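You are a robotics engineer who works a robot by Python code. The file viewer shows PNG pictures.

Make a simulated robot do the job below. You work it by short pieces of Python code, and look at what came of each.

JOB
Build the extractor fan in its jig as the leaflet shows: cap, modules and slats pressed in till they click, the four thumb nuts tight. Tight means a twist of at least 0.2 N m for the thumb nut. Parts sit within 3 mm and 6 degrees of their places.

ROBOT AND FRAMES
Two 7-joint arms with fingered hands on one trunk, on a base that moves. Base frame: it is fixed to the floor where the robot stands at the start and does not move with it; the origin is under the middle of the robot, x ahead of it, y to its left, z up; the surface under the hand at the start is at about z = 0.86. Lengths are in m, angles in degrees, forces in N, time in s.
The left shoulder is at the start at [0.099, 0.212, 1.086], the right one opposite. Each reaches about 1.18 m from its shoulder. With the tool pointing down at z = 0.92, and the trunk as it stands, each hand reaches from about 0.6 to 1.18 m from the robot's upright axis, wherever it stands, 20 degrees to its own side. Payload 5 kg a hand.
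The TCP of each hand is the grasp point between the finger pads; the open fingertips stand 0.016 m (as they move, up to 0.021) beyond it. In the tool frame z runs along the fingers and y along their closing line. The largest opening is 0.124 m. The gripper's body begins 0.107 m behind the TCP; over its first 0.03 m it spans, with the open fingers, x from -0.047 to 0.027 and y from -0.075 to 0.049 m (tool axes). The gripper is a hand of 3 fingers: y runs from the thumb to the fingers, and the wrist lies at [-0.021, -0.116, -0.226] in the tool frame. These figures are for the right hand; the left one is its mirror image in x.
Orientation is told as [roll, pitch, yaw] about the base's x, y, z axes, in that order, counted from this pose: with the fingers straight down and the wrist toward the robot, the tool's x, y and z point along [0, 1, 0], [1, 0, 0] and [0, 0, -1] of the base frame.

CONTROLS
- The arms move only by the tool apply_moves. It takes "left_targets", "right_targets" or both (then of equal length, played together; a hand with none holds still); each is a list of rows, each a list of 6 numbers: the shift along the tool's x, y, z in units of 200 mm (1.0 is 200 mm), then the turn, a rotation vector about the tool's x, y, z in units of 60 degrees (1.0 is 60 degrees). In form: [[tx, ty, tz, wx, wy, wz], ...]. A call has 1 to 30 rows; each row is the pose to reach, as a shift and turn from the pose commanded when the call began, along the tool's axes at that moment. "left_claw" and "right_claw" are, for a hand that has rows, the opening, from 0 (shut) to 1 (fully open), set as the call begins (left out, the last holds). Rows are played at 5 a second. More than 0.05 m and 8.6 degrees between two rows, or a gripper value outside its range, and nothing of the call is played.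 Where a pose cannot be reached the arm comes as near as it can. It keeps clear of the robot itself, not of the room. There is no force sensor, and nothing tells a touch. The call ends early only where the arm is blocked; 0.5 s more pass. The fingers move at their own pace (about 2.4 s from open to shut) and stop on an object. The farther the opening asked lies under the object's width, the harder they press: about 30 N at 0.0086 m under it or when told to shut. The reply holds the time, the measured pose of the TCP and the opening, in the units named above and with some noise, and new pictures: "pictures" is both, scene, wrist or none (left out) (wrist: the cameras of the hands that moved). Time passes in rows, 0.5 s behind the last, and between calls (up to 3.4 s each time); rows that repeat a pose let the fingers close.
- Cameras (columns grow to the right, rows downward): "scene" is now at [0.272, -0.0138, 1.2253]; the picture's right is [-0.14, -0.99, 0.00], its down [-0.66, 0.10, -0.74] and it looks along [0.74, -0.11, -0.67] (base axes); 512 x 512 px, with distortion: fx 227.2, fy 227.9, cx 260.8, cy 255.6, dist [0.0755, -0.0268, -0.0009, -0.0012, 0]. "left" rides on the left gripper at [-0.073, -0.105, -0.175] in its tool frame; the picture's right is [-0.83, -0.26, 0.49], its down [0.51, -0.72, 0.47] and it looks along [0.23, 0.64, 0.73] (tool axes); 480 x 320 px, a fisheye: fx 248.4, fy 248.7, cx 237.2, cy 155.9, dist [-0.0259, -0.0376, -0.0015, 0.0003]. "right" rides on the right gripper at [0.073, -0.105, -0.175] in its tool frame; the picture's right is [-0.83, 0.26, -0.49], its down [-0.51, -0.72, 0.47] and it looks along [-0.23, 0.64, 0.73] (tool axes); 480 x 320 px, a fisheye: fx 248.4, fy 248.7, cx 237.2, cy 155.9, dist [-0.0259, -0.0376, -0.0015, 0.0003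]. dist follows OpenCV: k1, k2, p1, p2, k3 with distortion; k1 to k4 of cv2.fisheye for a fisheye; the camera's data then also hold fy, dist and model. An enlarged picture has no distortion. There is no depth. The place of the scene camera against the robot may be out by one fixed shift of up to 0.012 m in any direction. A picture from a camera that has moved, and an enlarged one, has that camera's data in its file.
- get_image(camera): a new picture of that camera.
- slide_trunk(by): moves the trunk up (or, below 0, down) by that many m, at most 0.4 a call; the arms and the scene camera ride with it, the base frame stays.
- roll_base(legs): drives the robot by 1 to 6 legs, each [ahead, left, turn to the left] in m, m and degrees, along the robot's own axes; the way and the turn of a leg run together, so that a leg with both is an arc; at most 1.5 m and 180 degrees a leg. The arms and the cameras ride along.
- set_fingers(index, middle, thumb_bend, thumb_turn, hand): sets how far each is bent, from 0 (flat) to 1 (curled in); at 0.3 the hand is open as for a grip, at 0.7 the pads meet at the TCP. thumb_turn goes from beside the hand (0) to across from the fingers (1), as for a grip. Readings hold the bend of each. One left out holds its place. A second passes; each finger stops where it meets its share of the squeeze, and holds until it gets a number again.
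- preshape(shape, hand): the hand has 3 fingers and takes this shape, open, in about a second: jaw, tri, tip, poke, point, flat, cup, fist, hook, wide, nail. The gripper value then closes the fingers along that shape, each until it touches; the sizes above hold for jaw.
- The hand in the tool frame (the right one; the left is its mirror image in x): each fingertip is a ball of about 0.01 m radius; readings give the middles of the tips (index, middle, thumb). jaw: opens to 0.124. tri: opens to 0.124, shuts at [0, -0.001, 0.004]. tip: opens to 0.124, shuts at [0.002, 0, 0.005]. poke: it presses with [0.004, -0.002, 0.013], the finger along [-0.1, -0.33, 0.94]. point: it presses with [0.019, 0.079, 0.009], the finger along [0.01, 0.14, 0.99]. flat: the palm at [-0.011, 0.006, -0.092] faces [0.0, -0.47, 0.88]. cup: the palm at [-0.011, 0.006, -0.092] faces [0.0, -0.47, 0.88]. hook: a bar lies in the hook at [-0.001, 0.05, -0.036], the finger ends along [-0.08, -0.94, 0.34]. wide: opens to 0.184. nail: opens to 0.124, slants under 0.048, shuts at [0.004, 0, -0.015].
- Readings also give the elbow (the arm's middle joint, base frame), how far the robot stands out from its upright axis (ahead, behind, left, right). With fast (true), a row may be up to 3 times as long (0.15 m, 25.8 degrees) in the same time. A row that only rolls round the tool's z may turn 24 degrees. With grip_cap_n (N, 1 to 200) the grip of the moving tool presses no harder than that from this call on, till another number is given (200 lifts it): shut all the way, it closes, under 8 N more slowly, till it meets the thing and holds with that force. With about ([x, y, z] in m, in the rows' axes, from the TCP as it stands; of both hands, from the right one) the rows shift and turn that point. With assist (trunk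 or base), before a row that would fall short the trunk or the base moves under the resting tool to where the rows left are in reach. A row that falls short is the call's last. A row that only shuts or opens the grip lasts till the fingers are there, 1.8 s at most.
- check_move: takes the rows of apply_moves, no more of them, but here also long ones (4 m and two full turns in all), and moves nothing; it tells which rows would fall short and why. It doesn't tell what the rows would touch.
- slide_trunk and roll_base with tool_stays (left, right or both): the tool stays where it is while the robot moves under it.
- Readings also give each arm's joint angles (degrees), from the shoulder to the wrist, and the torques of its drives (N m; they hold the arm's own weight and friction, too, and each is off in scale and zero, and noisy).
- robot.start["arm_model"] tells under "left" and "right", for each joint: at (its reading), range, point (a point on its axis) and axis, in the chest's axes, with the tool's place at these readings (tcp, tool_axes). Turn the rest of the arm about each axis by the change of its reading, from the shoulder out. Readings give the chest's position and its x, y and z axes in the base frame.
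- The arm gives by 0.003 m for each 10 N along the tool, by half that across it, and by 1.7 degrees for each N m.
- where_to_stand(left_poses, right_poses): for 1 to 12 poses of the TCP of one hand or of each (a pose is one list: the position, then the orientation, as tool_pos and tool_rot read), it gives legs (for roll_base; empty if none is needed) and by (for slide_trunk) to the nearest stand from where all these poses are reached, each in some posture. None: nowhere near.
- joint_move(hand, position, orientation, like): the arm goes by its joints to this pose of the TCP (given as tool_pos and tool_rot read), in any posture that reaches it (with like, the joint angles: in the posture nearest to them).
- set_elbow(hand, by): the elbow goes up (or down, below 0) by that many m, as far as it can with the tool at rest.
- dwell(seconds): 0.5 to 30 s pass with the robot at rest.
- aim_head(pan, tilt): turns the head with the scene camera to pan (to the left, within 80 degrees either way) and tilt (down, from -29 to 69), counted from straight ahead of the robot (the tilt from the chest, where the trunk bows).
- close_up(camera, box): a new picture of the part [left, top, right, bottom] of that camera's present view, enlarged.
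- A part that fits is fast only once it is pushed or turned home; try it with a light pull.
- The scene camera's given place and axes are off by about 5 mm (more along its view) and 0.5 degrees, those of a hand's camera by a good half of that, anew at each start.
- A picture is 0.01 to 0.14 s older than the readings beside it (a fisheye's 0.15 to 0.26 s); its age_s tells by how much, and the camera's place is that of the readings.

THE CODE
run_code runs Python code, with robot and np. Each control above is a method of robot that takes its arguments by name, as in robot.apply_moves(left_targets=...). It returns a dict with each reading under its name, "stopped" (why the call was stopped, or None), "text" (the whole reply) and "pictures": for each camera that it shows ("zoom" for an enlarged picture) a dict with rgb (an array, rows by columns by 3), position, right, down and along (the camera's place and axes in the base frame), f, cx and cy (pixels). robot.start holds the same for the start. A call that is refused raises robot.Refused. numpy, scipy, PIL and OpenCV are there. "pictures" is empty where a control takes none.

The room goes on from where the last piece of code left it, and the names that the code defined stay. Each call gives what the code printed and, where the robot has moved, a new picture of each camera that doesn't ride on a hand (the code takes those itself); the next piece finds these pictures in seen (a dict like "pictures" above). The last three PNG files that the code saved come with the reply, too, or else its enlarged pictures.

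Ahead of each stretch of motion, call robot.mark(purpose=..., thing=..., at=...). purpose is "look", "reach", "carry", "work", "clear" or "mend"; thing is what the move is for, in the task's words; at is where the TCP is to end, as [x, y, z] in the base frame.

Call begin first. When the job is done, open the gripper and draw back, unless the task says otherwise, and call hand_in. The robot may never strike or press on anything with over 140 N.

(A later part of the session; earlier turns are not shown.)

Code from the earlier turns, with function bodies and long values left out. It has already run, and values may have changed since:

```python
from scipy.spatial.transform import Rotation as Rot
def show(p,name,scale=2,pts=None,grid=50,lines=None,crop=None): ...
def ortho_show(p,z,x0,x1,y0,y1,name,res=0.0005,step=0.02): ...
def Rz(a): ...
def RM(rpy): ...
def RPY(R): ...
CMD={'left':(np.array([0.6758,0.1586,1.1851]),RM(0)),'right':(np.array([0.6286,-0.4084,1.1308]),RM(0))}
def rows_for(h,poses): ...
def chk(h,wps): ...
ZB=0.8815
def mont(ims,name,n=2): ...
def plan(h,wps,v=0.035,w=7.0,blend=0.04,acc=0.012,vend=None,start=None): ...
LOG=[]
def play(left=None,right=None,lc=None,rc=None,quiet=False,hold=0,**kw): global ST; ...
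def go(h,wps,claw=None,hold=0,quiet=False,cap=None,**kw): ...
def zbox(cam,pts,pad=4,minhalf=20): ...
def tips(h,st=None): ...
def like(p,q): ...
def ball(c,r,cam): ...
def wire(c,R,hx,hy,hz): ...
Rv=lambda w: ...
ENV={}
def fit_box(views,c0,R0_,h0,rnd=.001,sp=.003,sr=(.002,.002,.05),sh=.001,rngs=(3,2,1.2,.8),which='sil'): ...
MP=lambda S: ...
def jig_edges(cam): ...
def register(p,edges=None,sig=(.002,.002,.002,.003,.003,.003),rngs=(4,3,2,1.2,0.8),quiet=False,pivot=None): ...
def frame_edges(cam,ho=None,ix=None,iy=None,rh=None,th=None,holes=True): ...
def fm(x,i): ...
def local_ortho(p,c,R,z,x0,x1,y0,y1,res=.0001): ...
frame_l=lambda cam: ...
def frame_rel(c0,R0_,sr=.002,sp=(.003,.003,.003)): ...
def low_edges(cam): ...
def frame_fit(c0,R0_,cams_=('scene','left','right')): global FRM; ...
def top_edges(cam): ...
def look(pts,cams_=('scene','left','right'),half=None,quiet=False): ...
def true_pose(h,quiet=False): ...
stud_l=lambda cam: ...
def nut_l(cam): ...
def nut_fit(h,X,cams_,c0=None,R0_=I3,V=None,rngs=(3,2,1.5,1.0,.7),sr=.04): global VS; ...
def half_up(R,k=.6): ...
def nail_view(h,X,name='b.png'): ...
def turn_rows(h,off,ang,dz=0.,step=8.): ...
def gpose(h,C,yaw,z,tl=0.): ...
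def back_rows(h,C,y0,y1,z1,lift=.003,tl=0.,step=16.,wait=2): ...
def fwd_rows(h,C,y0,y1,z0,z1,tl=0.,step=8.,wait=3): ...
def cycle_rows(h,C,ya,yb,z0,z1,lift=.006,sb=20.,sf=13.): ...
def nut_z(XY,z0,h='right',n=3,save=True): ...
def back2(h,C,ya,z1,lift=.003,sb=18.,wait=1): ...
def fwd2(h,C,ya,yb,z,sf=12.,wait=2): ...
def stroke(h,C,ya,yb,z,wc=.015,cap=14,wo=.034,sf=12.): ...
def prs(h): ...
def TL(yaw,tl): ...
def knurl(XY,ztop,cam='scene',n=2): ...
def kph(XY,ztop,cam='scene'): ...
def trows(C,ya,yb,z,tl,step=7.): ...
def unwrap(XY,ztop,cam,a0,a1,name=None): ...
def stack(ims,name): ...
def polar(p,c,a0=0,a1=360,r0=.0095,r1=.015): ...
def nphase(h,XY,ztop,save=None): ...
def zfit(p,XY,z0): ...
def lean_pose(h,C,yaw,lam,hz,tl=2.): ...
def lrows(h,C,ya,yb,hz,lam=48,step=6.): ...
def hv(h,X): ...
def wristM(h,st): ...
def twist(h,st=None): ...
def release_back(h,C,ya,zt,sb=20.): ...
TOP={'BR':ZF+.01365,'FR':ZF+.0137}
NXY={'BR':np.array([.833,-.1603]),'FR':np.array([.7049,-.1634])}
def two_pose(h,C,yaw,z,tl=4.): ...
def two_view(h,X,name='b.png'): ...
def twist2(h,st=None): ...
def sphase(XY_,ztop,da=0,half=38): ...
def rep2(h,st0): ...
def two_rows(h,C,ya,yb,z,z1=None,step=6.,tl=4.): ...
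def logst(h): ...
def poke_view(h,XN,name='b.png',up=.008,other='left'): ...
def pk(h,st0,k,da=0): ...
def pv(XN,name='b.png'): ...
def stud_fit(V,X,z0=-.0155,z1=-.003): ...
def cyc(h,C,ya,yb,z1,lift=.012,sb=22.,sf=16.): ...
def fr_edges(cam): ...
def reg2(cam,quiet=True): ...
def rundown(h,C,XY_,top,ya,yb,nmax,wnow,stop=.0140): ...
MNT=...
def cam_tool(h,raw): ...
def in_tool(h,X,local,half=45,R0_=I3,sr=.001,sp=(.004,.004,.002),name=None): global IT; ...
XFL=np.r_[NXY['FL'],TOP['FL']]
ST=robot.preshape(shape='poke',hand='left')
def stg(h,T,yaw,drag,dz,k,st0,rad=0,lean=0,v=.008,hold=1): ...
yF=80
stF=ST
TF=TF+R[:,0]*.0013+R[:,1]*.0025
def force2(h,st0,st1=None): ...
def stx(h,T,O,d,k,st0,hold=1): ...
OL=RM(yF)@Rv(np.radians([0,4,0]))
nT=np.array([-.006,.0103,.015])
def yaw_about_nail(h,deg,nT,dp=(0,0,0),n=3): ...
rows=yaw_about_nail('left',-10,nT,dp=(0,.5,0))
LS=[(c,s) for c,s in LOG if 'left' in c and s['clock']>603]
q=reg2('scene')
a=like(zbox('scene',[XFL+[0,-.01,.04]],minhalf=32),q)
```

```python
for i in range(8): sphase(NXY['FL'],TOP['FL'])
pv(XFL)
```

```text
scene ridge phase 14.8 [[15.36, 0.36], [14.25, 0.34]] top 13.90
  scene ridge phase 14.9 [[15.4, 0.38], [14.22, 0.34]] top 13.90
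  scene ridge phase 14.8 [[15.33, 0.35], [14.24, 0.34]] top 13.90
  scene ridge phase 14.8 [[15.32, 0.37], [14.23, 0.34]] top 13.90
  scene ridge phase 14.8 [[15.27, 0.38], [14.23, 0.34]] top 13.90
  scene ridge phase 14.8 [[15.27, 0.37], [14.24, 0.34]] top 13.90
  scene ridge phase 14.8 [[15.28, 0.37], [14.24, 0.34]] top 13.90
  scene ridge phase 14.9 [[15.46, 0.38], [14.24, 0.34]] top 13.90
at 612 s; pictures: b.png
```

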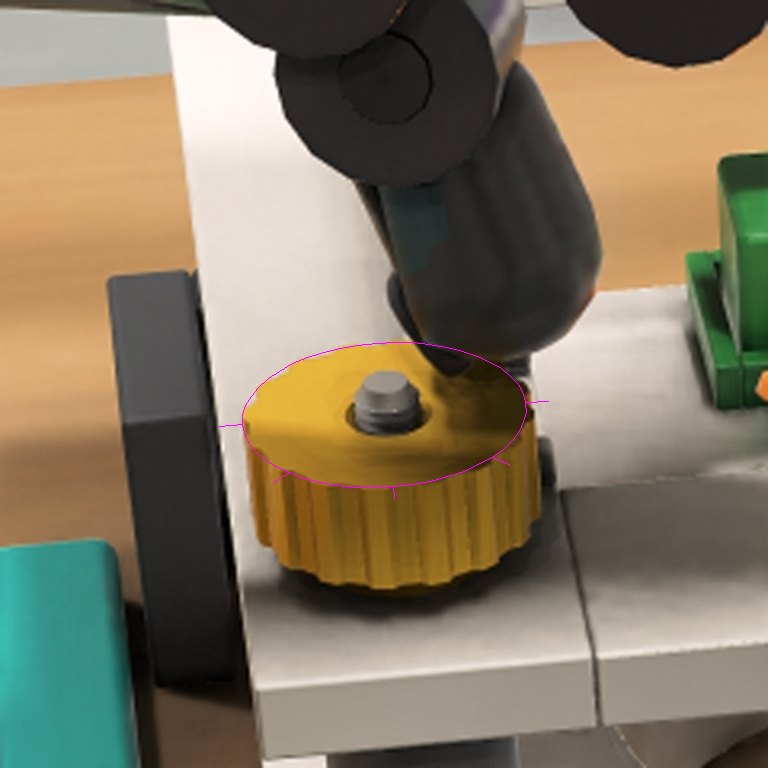

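```python
stL=ST; Rn=CMD['left'][1]
robot.mark(purpose='clear',thing='front-left thumb nut',at=(TF+[.002,-.006,.025]).tolist())
go('left',[(TF+[.0018,-.006,-.010],Rn),(TF+[.0018,-.006,.025],Rn)],v=.02,blend=.006)
print('force with fresh zero',force2('left',ST,stL))
sphase(NXY['FL'],TOP['FL'])
print(MNT)
```

```text
left pos [ 0.7073 -0.0309  1.0182] rot [4.0, 0.1, 70.3] err mm [ 0.3 -3.   1.3] deg [-0.1  0.   0.3] w 0.0 tips [[-0.0049, 0.0001, 0.0024], [0.0133, -0.0038, -0.0565], [-0.0079, -0.0037, -0.0494]]
   q [155.7, 11.6, -107.3, 93.7, 100.1, -111.0, 141.9] tq [38.41, 5.6, 11.07, -6.96, -0.61, -1.23, 0.6]
t 613.0 stopped None chest [0.0816, -0.0004, 1.0998]
force with fresh zero (array([ 3.5721, 29.7228, 58.1838]), array([ 0.96  , -0.3011, -0.04  ,  1.3159, -0.199 , -0.0446,  0.0313]))
  scene ridge phase 14.2 [[14.07, 0.35], [14.24, 0.39]] top 13.99
{'left': (array([-0.073, -0.105, -0.175]), array([[-0.83,  0.51,  0.23],
       [-0.26, -0.72,  0.64],
       [ 0.49,  0.47,  0.73]])), 'right': (array([ 0.073, -0.105, -0.175]), array([[-0.83, -0.51, -0.23],
       [ 0.26, -0.72,  0.64],
       [-0.49,  0.47,  0.73]]))}
at 613 s; pictures: scene, 2556_zoom.png, 2558_zoom.png
```

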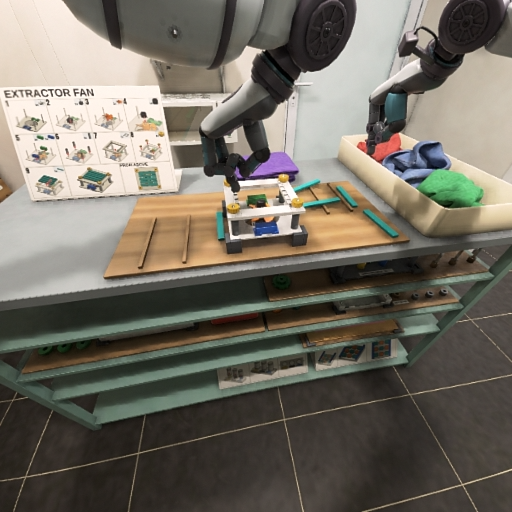

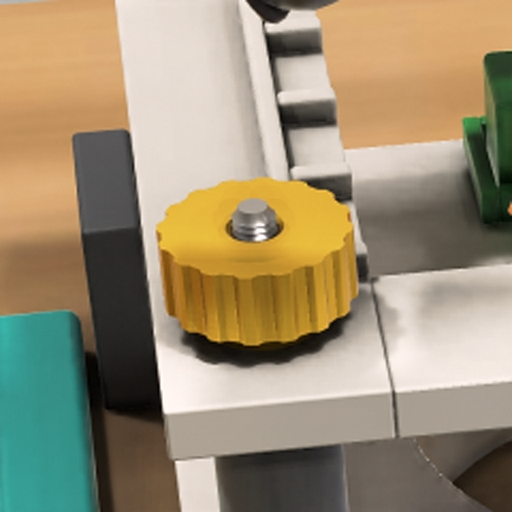

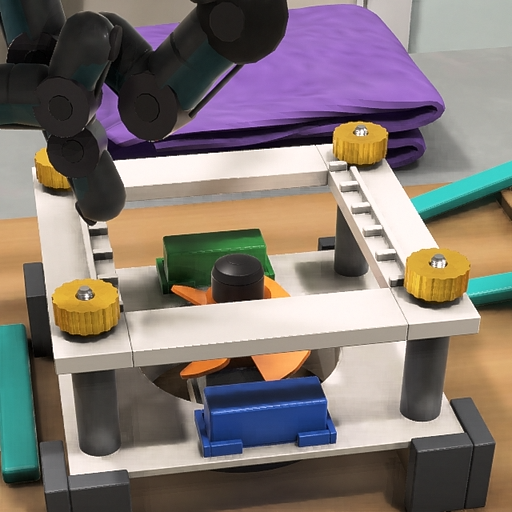

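```python
q=reg2('scene'); print('reg scene',(q['reg'][:3]*1000).round(1),np.degrees(q['reg'][3:]).round(2))
XBR=np.r_[NXY['BR'],TOP['BR']]; XFR=np.r_[NXY['FR'],TOP['FR']]
OR_=RM(-90)@Rv(np.radians([0,8,0]))
TBR=XBR+np.array([-12.3,0.3,14.3])*1e-3
Lp=plan('left',[(np.r_[.715,.02,1.04],55),(np.r_[.73,.19,1.04],0)],w=8)
Rp=plan('right',[(TBR+[0,-.03,.04],OR_),(TBR+[0,0,.025],OR_),(TBR+[0,0,.005],OR_,.01)],blend=.015,w=8)
print(len(Lp),len(Rp)); Rp=[CMD['right']]*2+Rp
print(robot.check_move(left_targets=rows_for('left',Lp+[Lp[-1]]*(len(Rp)-len(Lp))),right_targets=rows_for('right',Rp))['text'])
print(min(np.linalg.norm((a[0]+a[1]@[.021,-.116,-.226])-(b[0]+b[1]@[-.021,-.116,-.226])) for a,b in zip(Lp+[Lp[-1]]*30,Rp)))
```

```text
reg scene [-1.2  0.3  1.4] [-0.08  0.02  0.26]
11 16
every row is in reach
left fingertips at the last pose, as now bent (base frame): [[0.73, 0.183, 1.037], [0.726, 0.201, 1.097], [0.726, 0.18, 1.09]]
right fingertips at the last pose, as now bent (base frame): [[0.826, -0.163, 0.997], [0.799, -0.157, 1.055], [0.821, -0.157, 1.051]]
0.28184967021745877
at 613 s; pictures: scene, 2561_zoom.png
```

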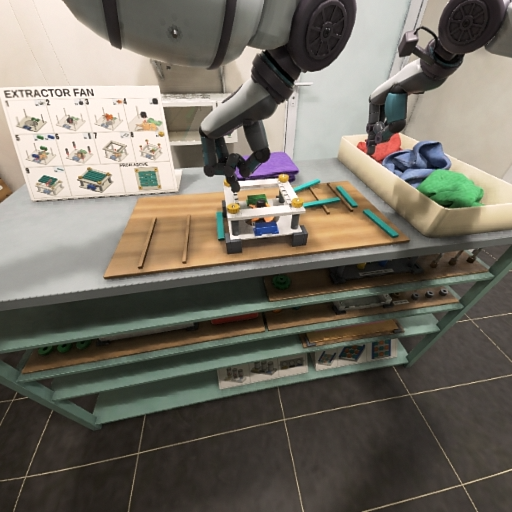

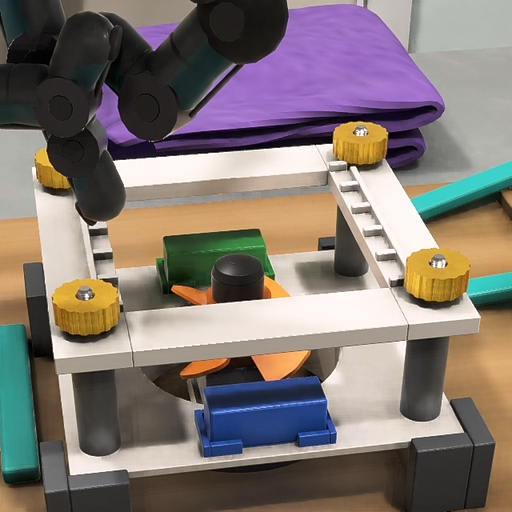

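```python
print(ZB, ENV['slatL'],ENV['battL'],ENV['battR'],ENV['plate'],ENV['basket'])
pr=robot.get_image(camera='right')['pictures']['right']; pr['cam']='right'
qs=reg2('scene'); qr=reg2('right')
a=like(zbox('scene',[[.68,-.2,ZB],[1.0,-.45,ZB],[.68,-.45,ZB],[1.0,-.2,ZB]]),qs)
b=like(zbox('right',[[.68,-.2,ZB],[1.0,-.45,ZB],[.68,-.45,ZB],[1.0,-.2,ZB]]),qr)
print(qr['reg'].round(4))
mont([ortho_show(a,ZB+.008,.64,1.04,-.48,-.18,None,res=.0005),ortho_show(b,ZB+.008,.64,1.04,-.48,-.18,None,res=.0005)],'a.png')
mont([show(a,None,1.5,grid=0),show(b,None,1.5,grid=0)],'b.png')
```

```text
0.8728153982827082 ('b', array([0.7866, 0.0166, 0.8775]), array([[ 0.9997, -0.0262,  0.    ],
       [ 0.0262,  0.9997,  0.    ],
       [ 0.    ,  0.    ,  1.    ]]), array([0.062 , 0.0085, 0.004 ])) ('b', array([0.749 , 0.1865, 0.8768]), array([[ 0.9997, -0.0227,  0.    ],
       [ 0.0227,  0.9997,  0.    ],
       [ 0.    ,  0.    ,  1.    ]]), array([0.093, 0.004, 0.004])) ('b', array([0.752 , 0.0975, 0.8768]), array([[ 0.9997, -0.0227,  0.    ],
       [ 0.0227,  0.9997,  0.    ],
       [ 0.    ,  0.    ,  1.    ]]), array([0.093, 0.004, 0.004])) ('b', array([ 0.7673, -0.0907,  0.9043]), array([[ 0.9998, -0.022 ,  0.    ],
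       [ 0.022 ,  0.9998,  0.    ],
       [ 0.    ,  0.    ,  1.    ]]), array([0.085, 0.085, 0.002])) ('b', array([ 0.9 , -0.72,  0.91]), array([[1., 0., 0.],
       [0., 1., 0.],
       [0., 0., 1.]]), array([0.3 , 0.22, 0.05]))
[ 0.0004  0.001   0.0027  0.0008 -0.0007  0.0022]
at 613 s; pictures: a.png, b.png
```

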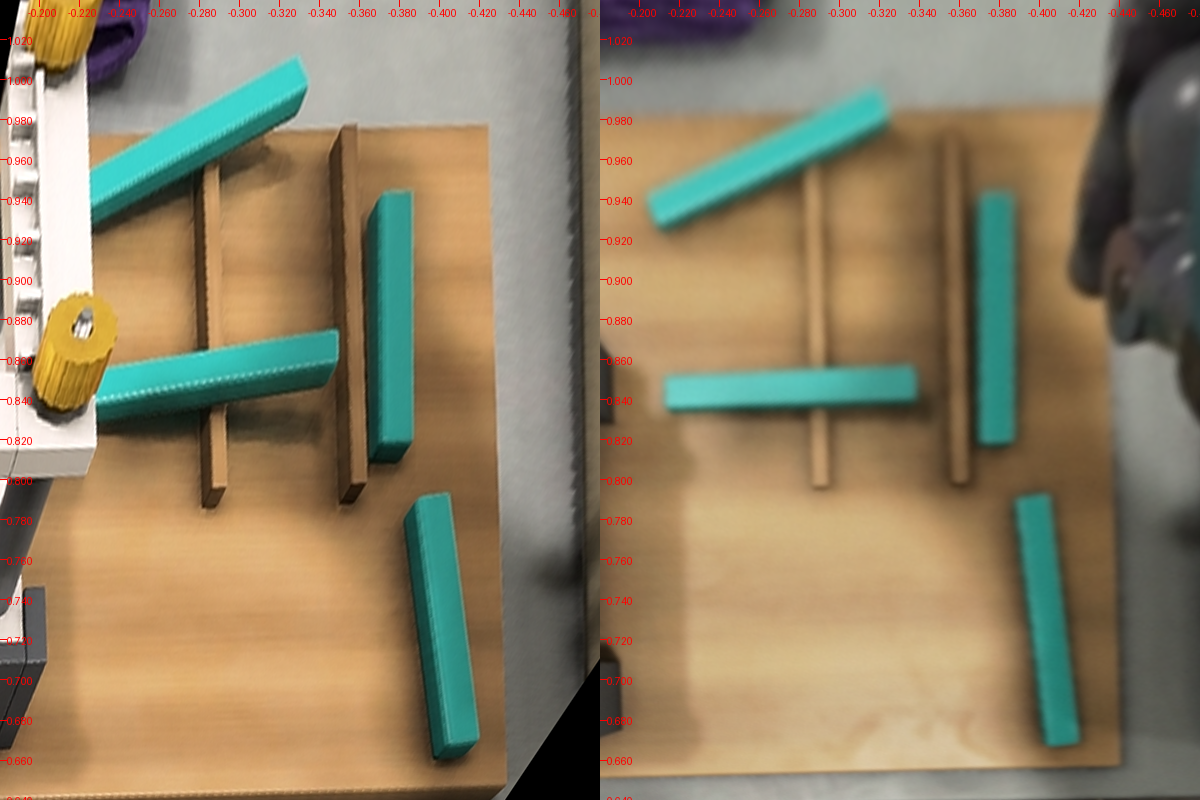

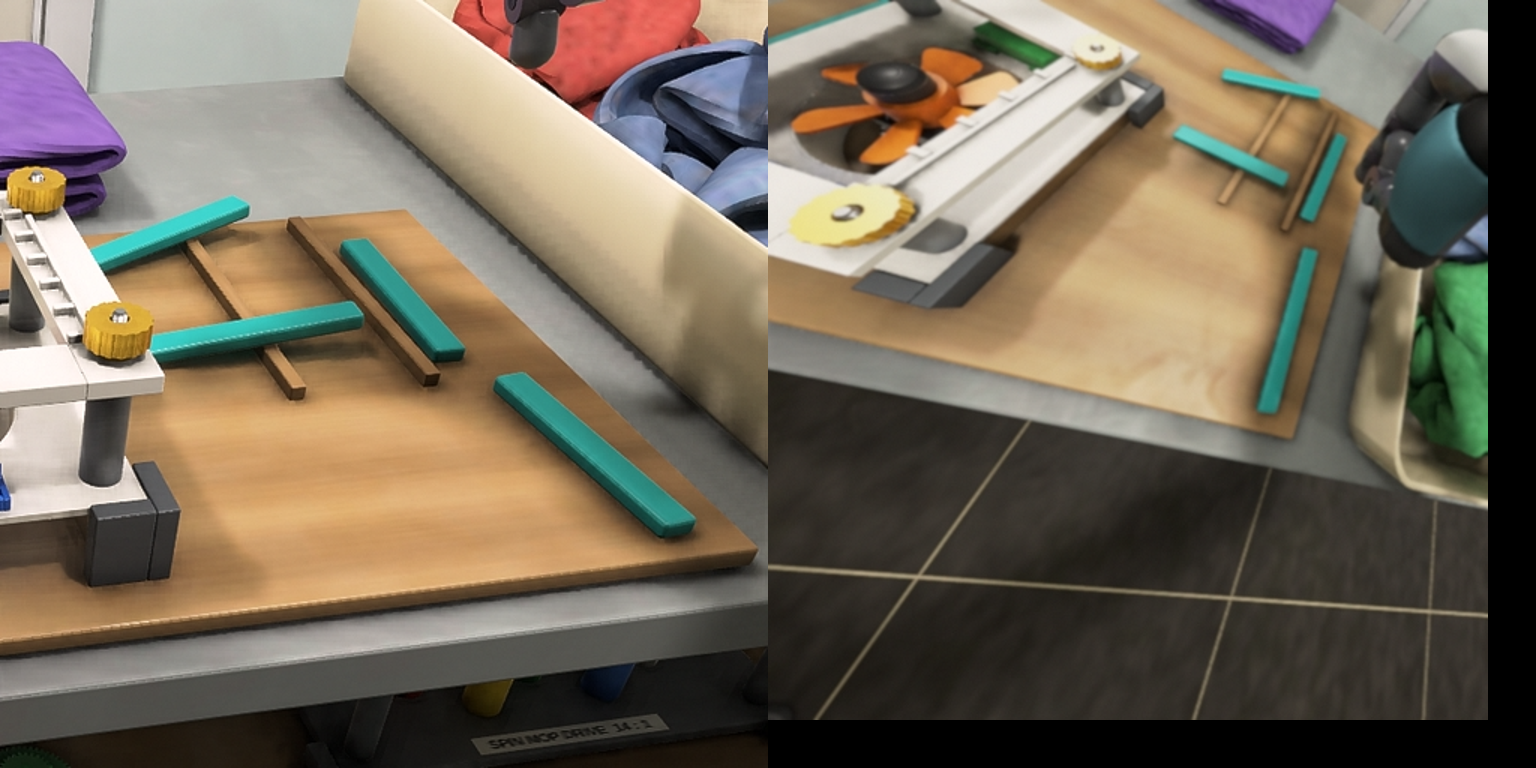

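```python
HS=np.array([.06235,.0085,.004])
def SR(yaw,pitch=0): return Rot.from_euler('yz',[-pitch,yaw],degrees=True).as_matrix()
G={'S1':((.7305,-.404,ZB+.004),SR(6.4)),'S2':((.880,-.378,ZB+.004),SR(.3)),'S3':((.844,-.275,ZB+.011),SR(-87.7,6.3)),'S4':((.957,-.264,ZB+.010),SR(-65.5,5.4))}
SL={}; ims=[]
for k,(c0,R0_) in G.items():
    c0=np.array(c0); pts=np.vstack(wire(c0,R0_,*HS))
    V=[like(zbox('scene',pts,pad=5),qs),like(zbox('right',pts,pad=8),qr)]
    c,R,h=fit_box(V,c0,R0_,HS,sr=(.02,.02,.04),sh=.0005,rngs=(4,3,2,1.2,.8)); SL[k]=(c,R,h)
    ims+=[show(p,None,.75,lines=wire(c,R,*h),grid=0) for p in V]
mont(ims,'a.png',n=4)
```

```text
box [ 0.7308 -0.4048  0.8772] [0.2 0.  7. ] size mm [125.3  16.2   8.5]
box [ 0.8823 -0.3801  0.875 ] [-0.9  0.5 -0.1] size mm [126.4  16.4  10.2]
box [ 0.8451 -0.2752  0.884 ] [  1.1  -5.9 -90. ] size mm [126.1  14.1   9.4]
box [ 0.9562 -0.2641  0.8845] [ -0.2  -4.7 -68.5] size mm [125.7  17.4   7.2]
at 613 s; pictures: a.png
```

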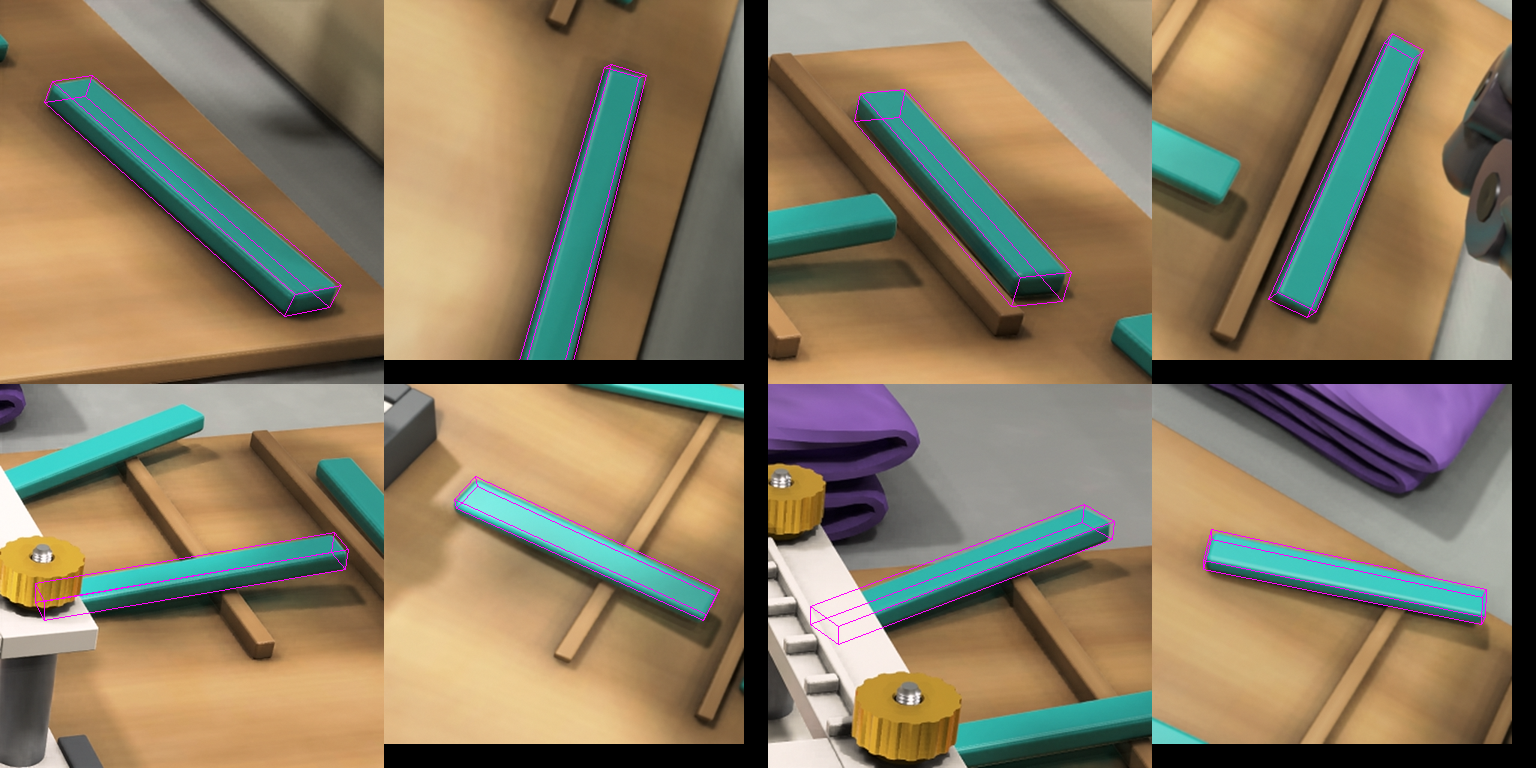

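```python
robot.mark(purpose='reach',thing='back-right thumb nut',at=TBR.tolist())
play(left=Lp,right=Rp,hold=2,grip_cap_n=200)
stF=ST
a,b=poke_view('right',XBR,other='left'); sphase(NXY['BR'],TOP['BR'])
```

```text
left pos [0.7288 0.1903 1.0411] rot [-0.1, 0.0, 0.3] err mm [-1.2  0.3  1.1] deg [-0.1 -0.   0.3] w 0.0 tips [[-0.0046, 0.0009, 0.0033], [0.0133, -0.0038, -0.0565], [-0.0077, -0.0049, -0.0502]]
   q [149.2, 54.7, -94.7, 116.7, 75.5, -79.4, 63.9] tq [31.42, -5.41, 13.56, -4.02, -0.86, 0.49, 0.68]
right pos [ 0.8187 -0.1621  1.0004] rot [8.4, 0.1, -90.1] err mm [-1.  -1.6  2.4] deg [ 0.1 -0.4 -0.1] w 0.0001 tips [[0.0054, 0.0005, 0.0042], [-0.0131, -0.0049, -0.0568], [0.0082, -0.0045, -0.0497]]
   q [153.7, 26.5, -113.5, 90.4, -91.8, 107.5, -32.3] tq [39.28, -2.38, 14.0, -6.31, -0.77, 1.06, 0.26]
t 617.1 stopped None chest [0.0812, 0.0, 1.0993]
reg scene [-0.2  0.1  0.9] left [ 0.4  0.4 -1.5] index ball rel. nut top [-7.3, -1.8, 18.3]
  scene ridge phase 10.6 [[11.04, 0.29], [9.83, 0.18]] top 14.22
at 617 s; pictures: scene, b.png
```

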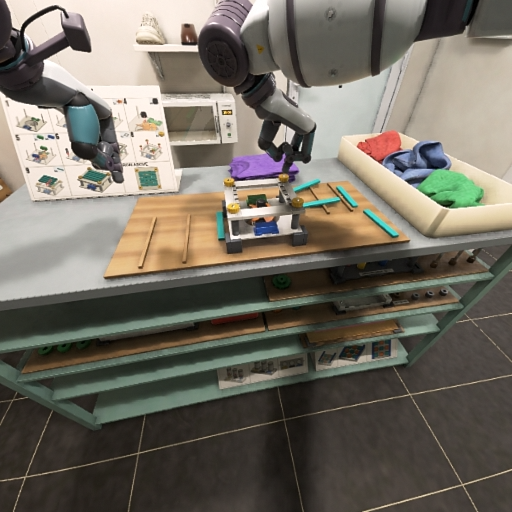

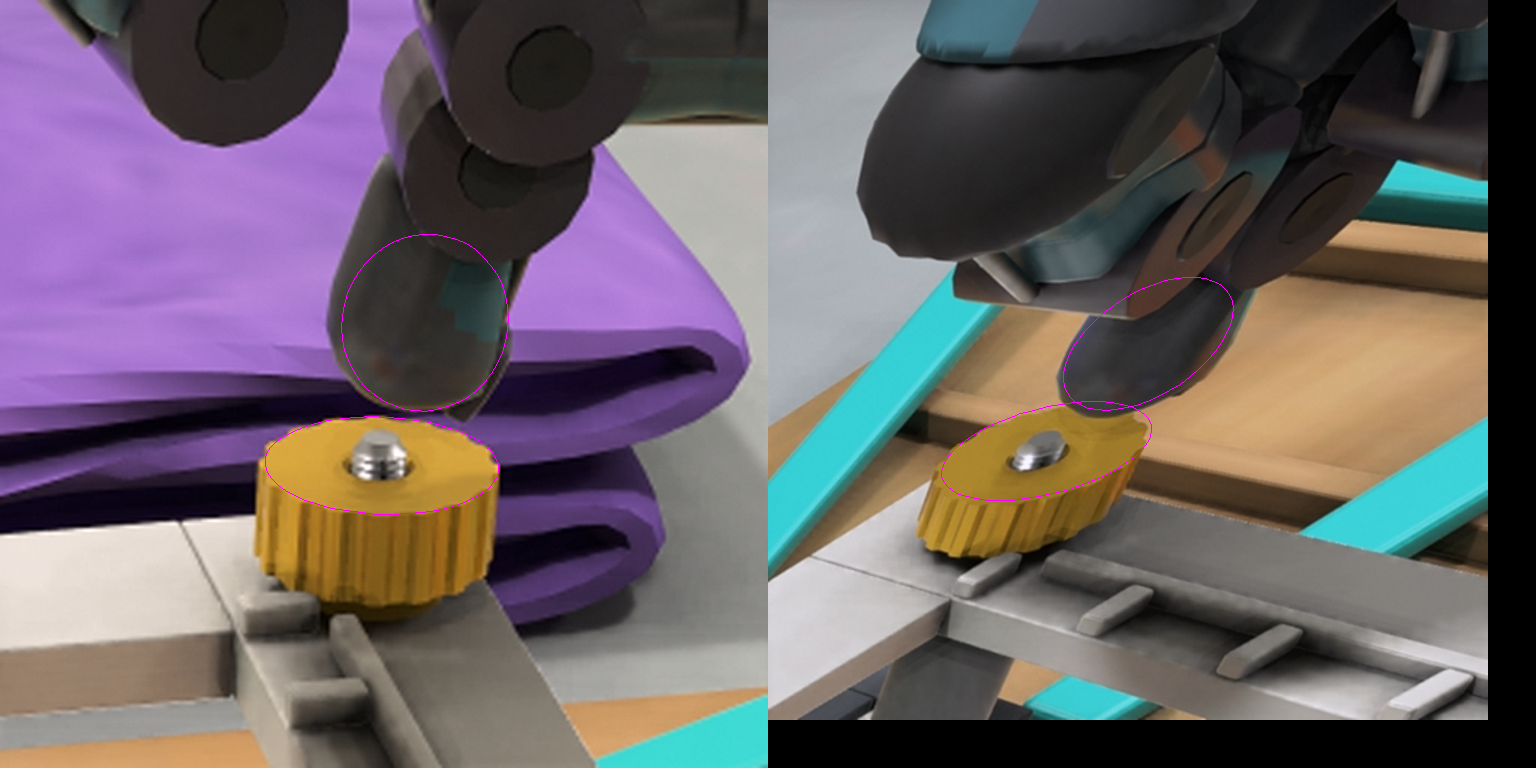

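```python
TBR=TBR+np.array([-2.3,2.6,0])*1e-3
robot.mark(purpose='work',thing='back-right thumb nut (tighten)',at=(TBR+[0,.022,0]).tolist())
go('right',[(TBR+[0,0,.001],OR_),(TBR+[0,0,-.009],OR_)],v=.006,blend=.002,hold=1,quiet=True,cap=200)
print(force2('right',stF)[0].round(1)); a,b=poke_view('right',XBR,other='left'); sphase(NXY['BR'],TOP['BR'])
```

```text
[ 1.6 -0.2  8.5]
reg scene [-0.1  0.2  0.9] left [-0.   0.9 -0.5] index ball rel. nut top [-8.4, 1.1, 8.7]
  scene ridge phase 11.6 [[12.19, 0.37], [10.67, 0.23]] top 14.23
at 618 s; pictures: scene, b.png
```

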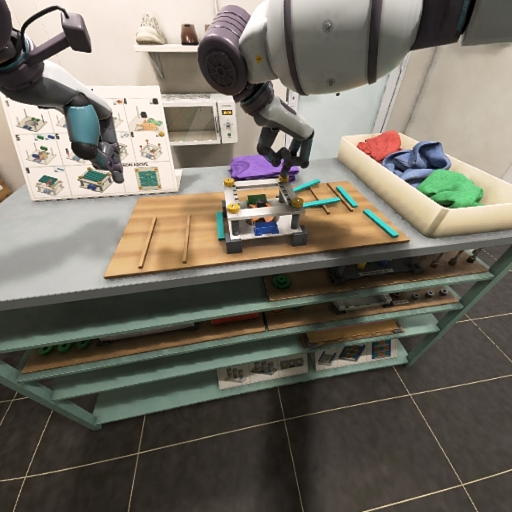

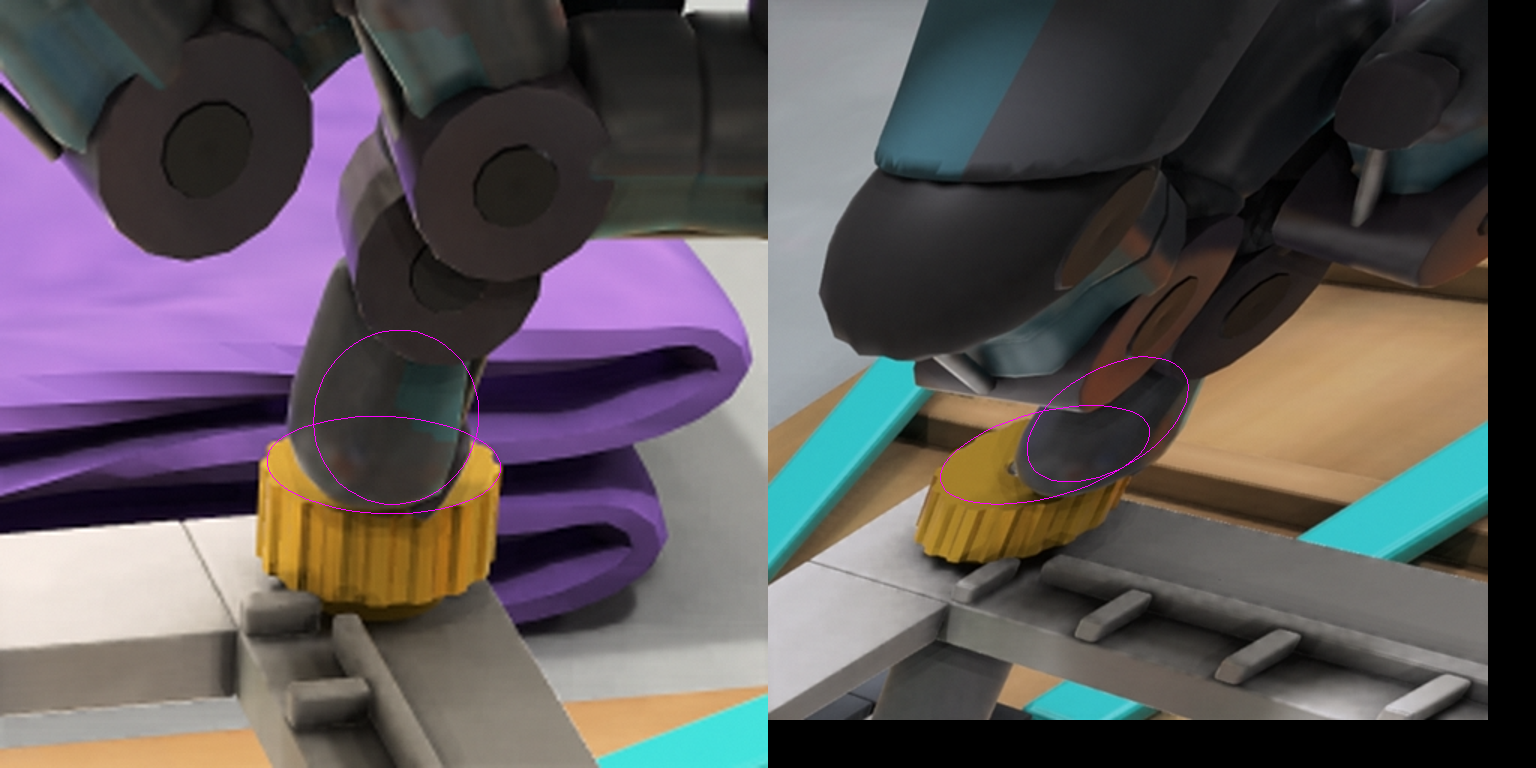

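```python
stx('right',TBR,OR_,(1.2,9,-25),'BR',stF)
stx('right',TBR,OR_,(1.6,14.5,-27),'BR',stF)
pv(XBR)
```

```text
t 619.7 (1.2, 9, -25) F on hand [  4.3 -11.6  40.3] tip [4.2 3.8 5.1] ball rel [-7.6  2.1  8.7]
  scene ridge phase 11.4 [[11.91, 0.24], [10.54, 0.16]] top 14.18
t 620.6 (1.6, 14.5, -27) F on hand [  4.1 -15.1  46.3] tip [3.7 5.5 6.7] ball rel [-8.   2.8  7.8]
  scene ridge phase 9.3 [[10.03, 0.21], [8.67, 0.23]] top 14.14
at 621 s; pictures: scene, b.png
```

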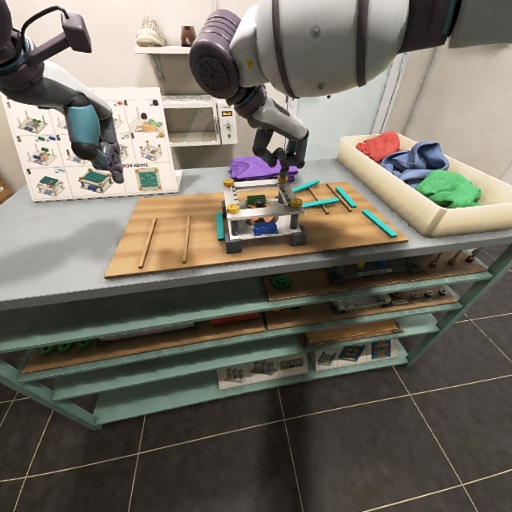

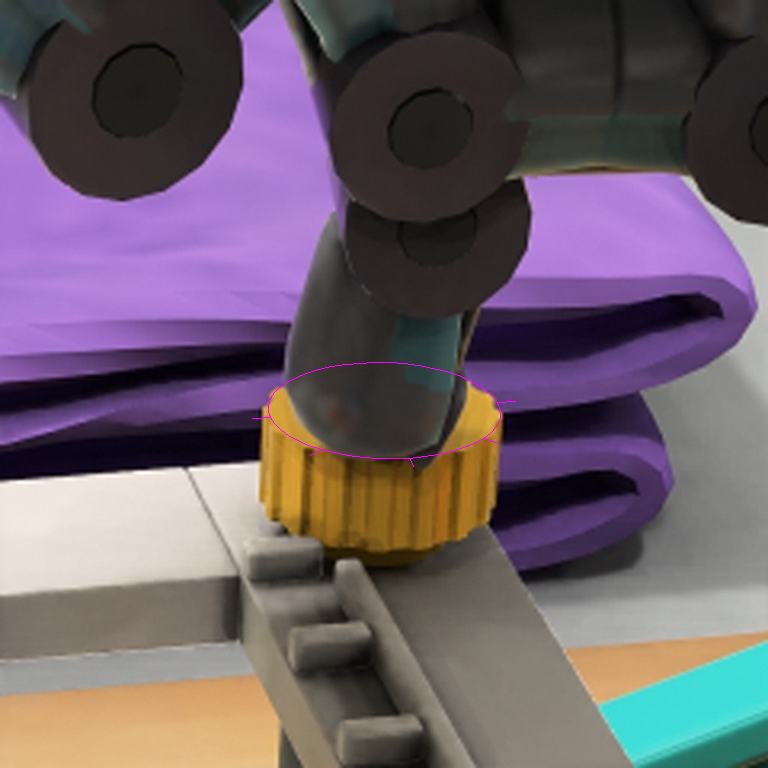

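```python
stx('right',TBR,OR_,(2.8,18.5,-26.5),'BR',stF)
pv(XBR)
```

```text
t 621.5 (2.8, 18.5, -26.5) F on hand [ -0.2 -21.6  43.2] tip [4.3 6.5 5.4] ball rel [-8.6  3.7  9.4]
  scene ridge phase 9.0 [[8.07, 0.17], [9.7, 0.24]] top 14.14
at 621 s; pictures: scene, b.png
```

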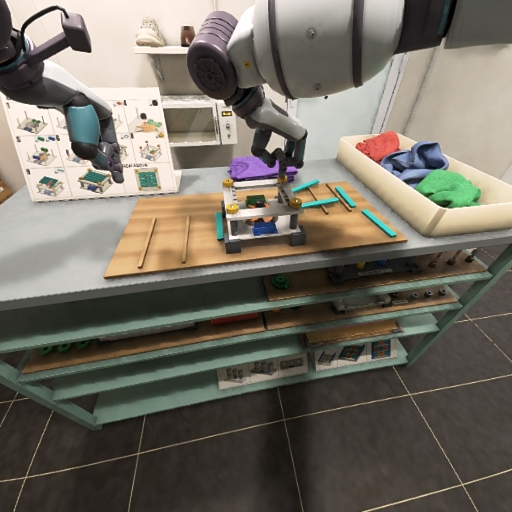

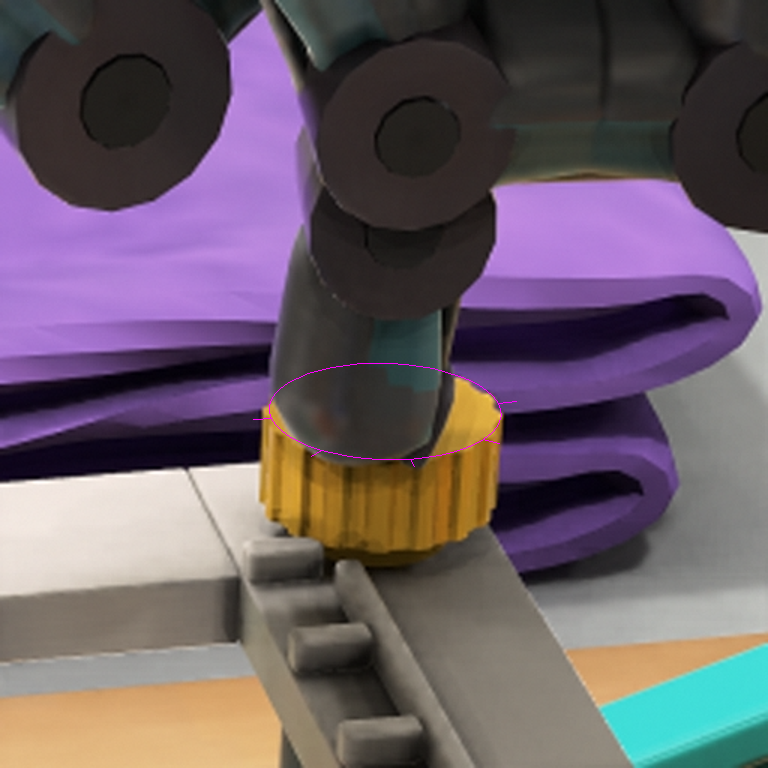

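```python
stx('right',TBR,OR_,(3.6,21.5,-36.5),'BR',stF)
stx('right',TBR,OR_,(4.2,24.5,-37.5),'BR',stF)
pv(XBR)
```

```text
t 622.6 (3.6, 21.5, -36.5) F on hand [ -2.2 -28.5  51.8] tip [3.5 3.2 4.8] ball rel [-9.7  7.1  2.8]
  scene ridge phase 10.4 [[16.68, 0.26], [6.73, 0.3]] top 14.12
t 623.5 (4.2, 24.5, -37.5) F on hand [ -3.6 -29.9  54.4] tip [4.5 5.  5.3] ball rel [-7.4  9.2  3.5]
  scene ridge phase 7.8 [[16.47, 0.16], [6.46, 0.29]] top 14.09
at 623 s; pictures: scene, b.png
```

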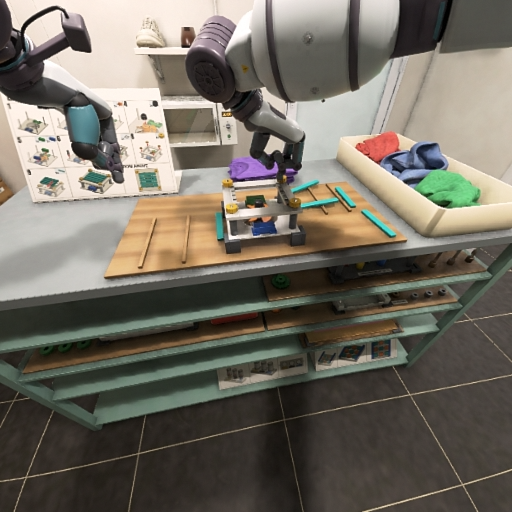

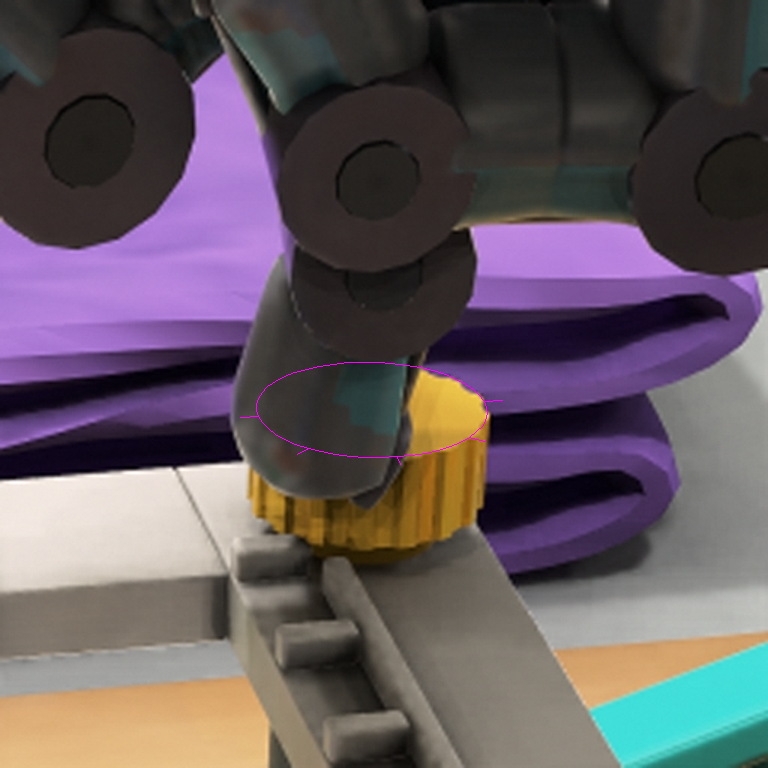

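```python
robot.mark(purpose='reach',thing='front-right thumb nut',at=(XFR+[-.014,0,.0143]).tolist())
TFR=XFR+np.array([-13.0,-.3,14.3])*1e-3
go('right',[(TBR+np.array((0,8,-14))*1e-3,OR_,.02),(TBR+np.array((-1,7,24))*1e-3,OR_),(TFR+[0,0,.024],OR_),(TFR+[0,0,.005],OR_,.01)],blend=.01,hold=2,cap=200)
sphase(NXY['BR'],TOP['BR']); stF=ST
a,b=poke_view('right',XFR,other='left'); sphase(NXY['FR'],TOP['FR'])
```

```text
right pos [ 0.6924 -0.1656  1.    ] rot [8.3, 0.1, -90.0] err mm [ 0.7 -1.   2.1] deg [ 0.1 -0.3 -0. ] w 0.0001 tips [[0.0052, 0.0007, 0.0044], [-0.0131, -0.0049, -0.0568], [0.0083, -0.0039, -0.0493]]
   q [157.7, 33.7, -111.8, 111.4, -86.0, 110.8, -18.4] tq [33.4, -4.04, 13.58, -6.54, -0.63, 1.31, 0.28]
t 626.4 stopped None chest [0.0808, 0.0004, 1.1005]
  scene ridge phase 7.6 [[8.04, 0.43], [6.85, 0.23]] top 14.32
reg scene [-1.4 -0.8  1.1] left [-0.7 -0.2 -0.5] index ball rel. nut top [-6.5, -2.0, 17.8]
  scene ridge phase 15.2 [[15.21, 0.36], [15.21, 0.32]] top 14.00
at 626 s; pictures: scene, b.png
```

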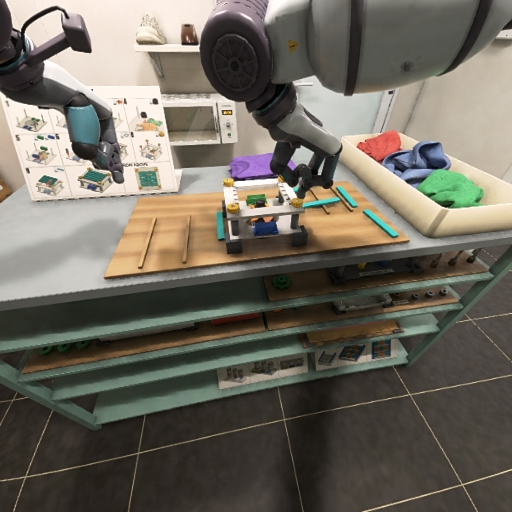

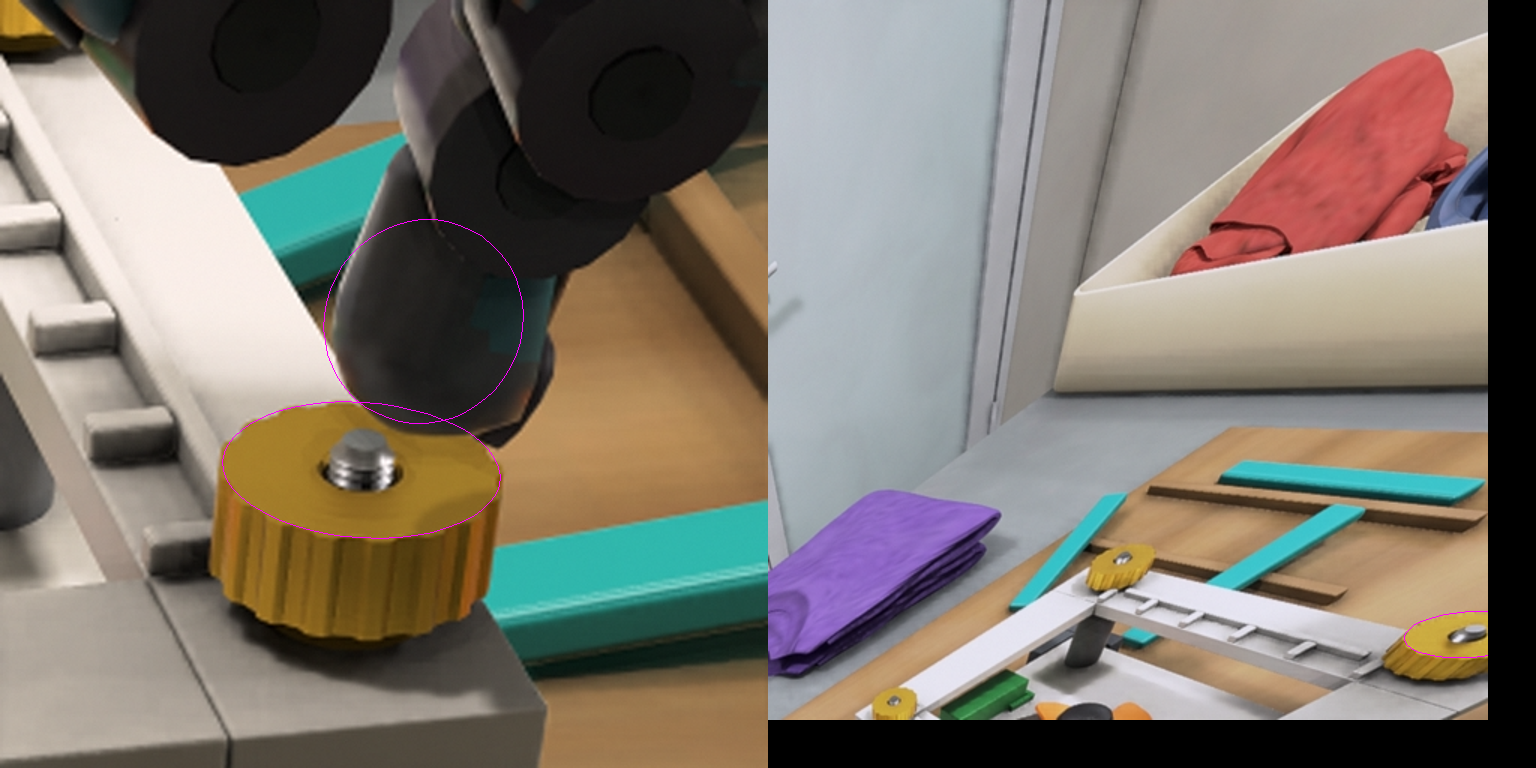

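```python
TFR=TFR+np.array([-1.0,4.2,0])*1e-3
robot.mark(purpose='work',thing='front-right thumb nut (tighten)',at=(TFR+[0,.022,0]).tolist())
go('right',[(TFR+[0,0,.001],OR_),(TFR+[0,0,-.009],OR_)],v=.006,blend=.002,hold=1,quiet=True,cap=200)
print(force2('right',stF)[0].round(1),((tips('right')[0]-XFR)*1000).round(1)); pv(XFR); sphase(NXY['FR'],TOP['FR'])
```

```text
[ 0.4 -1.5 11.8] [-7.2  1.   8.7]
  scene ridge phase 16.6 [[16.75, 0.35], [16.5, 0.38]] top 14.01
at 628 s; pictures: scene, b.png
```

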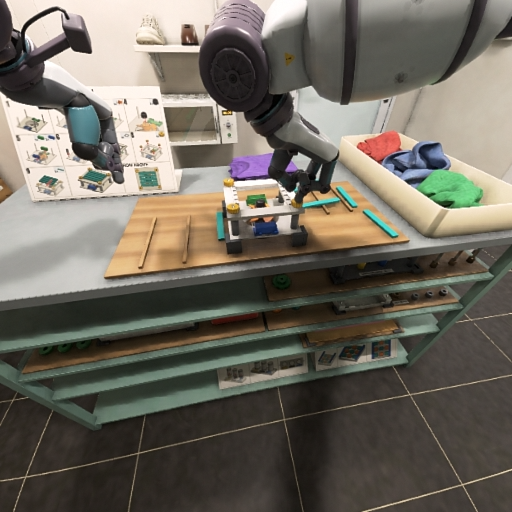

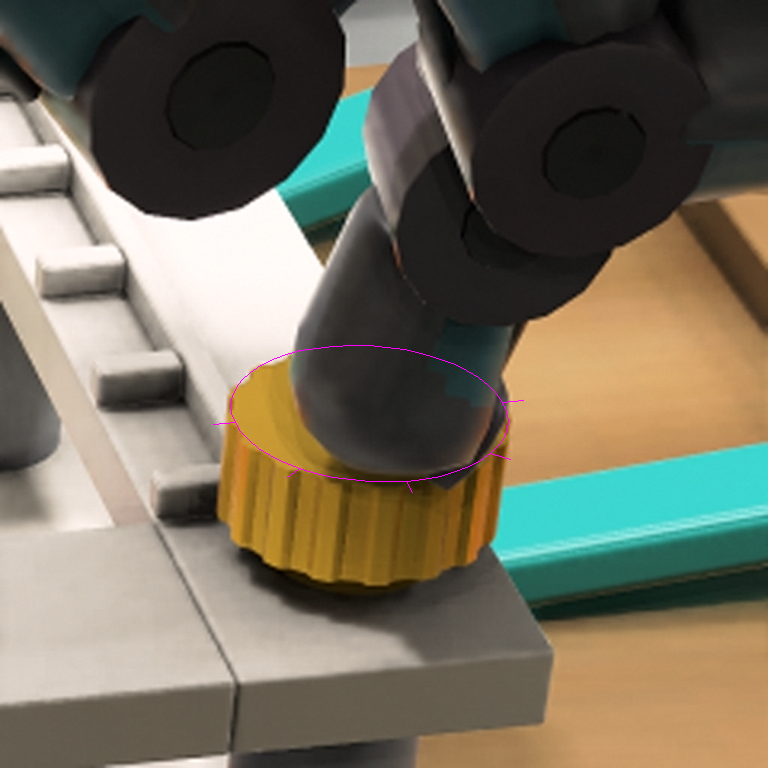

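```python
stx('right',TFR,OR_,(1.5,9,-24),'FR',stF)
stx('right',TFR,OR_,(2.4,14.5,-25),'FR',stF)
pv(XFR)
```

```text
t 628.9 (1.5, 9, -24) F on hand [ -1.2 -11.   42.4] tip [4.2 5.6 5. ] ball rel [-8.6  3.5  8. ]
  scene ridge phase 14.5 [[14.64, 0.26], [14.39, 0.36]] top 13.92
t 629.8 (2.4, 14.5, -25) F on hand [ -1.7 -15.3  47.6] tip [2.3 6.9 5.7] ball rel [-9.3  4.5  8.2]
  scene ridge phase 14.5 [[15.15, 0.2], [14.06, 0.33]] top 14.00
at 630 s; pictures: scene, b.png
```

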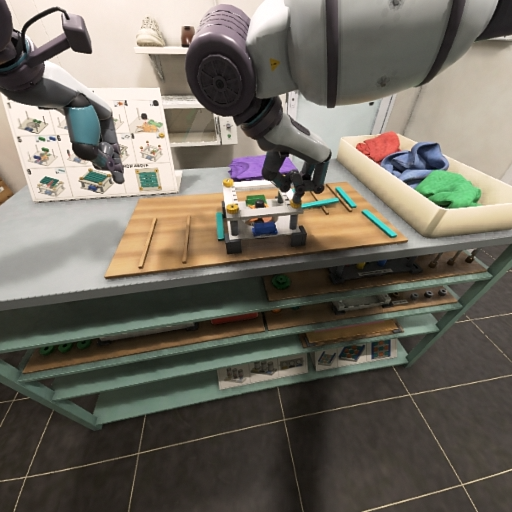

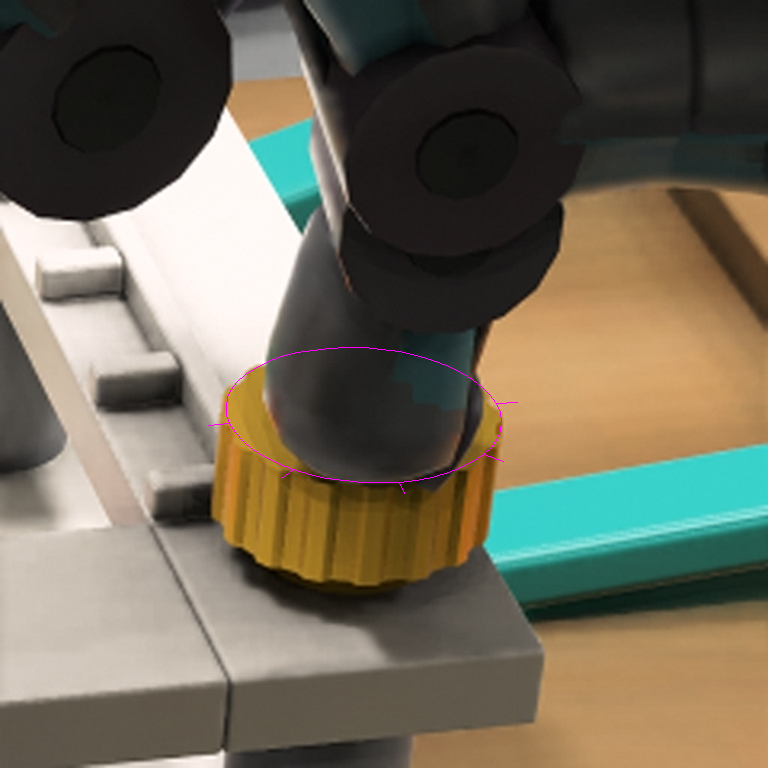

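```python
stx('right',TFR,OR_,(2.8,18,-24.5),'FR',stF)
pv(XFR)
```

```text
t 630.7 (2.8, 18, -24.5) F on hand [ -7.4 -18.1  40.8] tip [6.1 5.  4.6] ball rel [-8.3  7.3  9.8]
  scene ridge phase 4.8 [[21.83, 0.08], [5.64, 0.35]] top 13.91
at 631 s; pictures: scene, b.png
```

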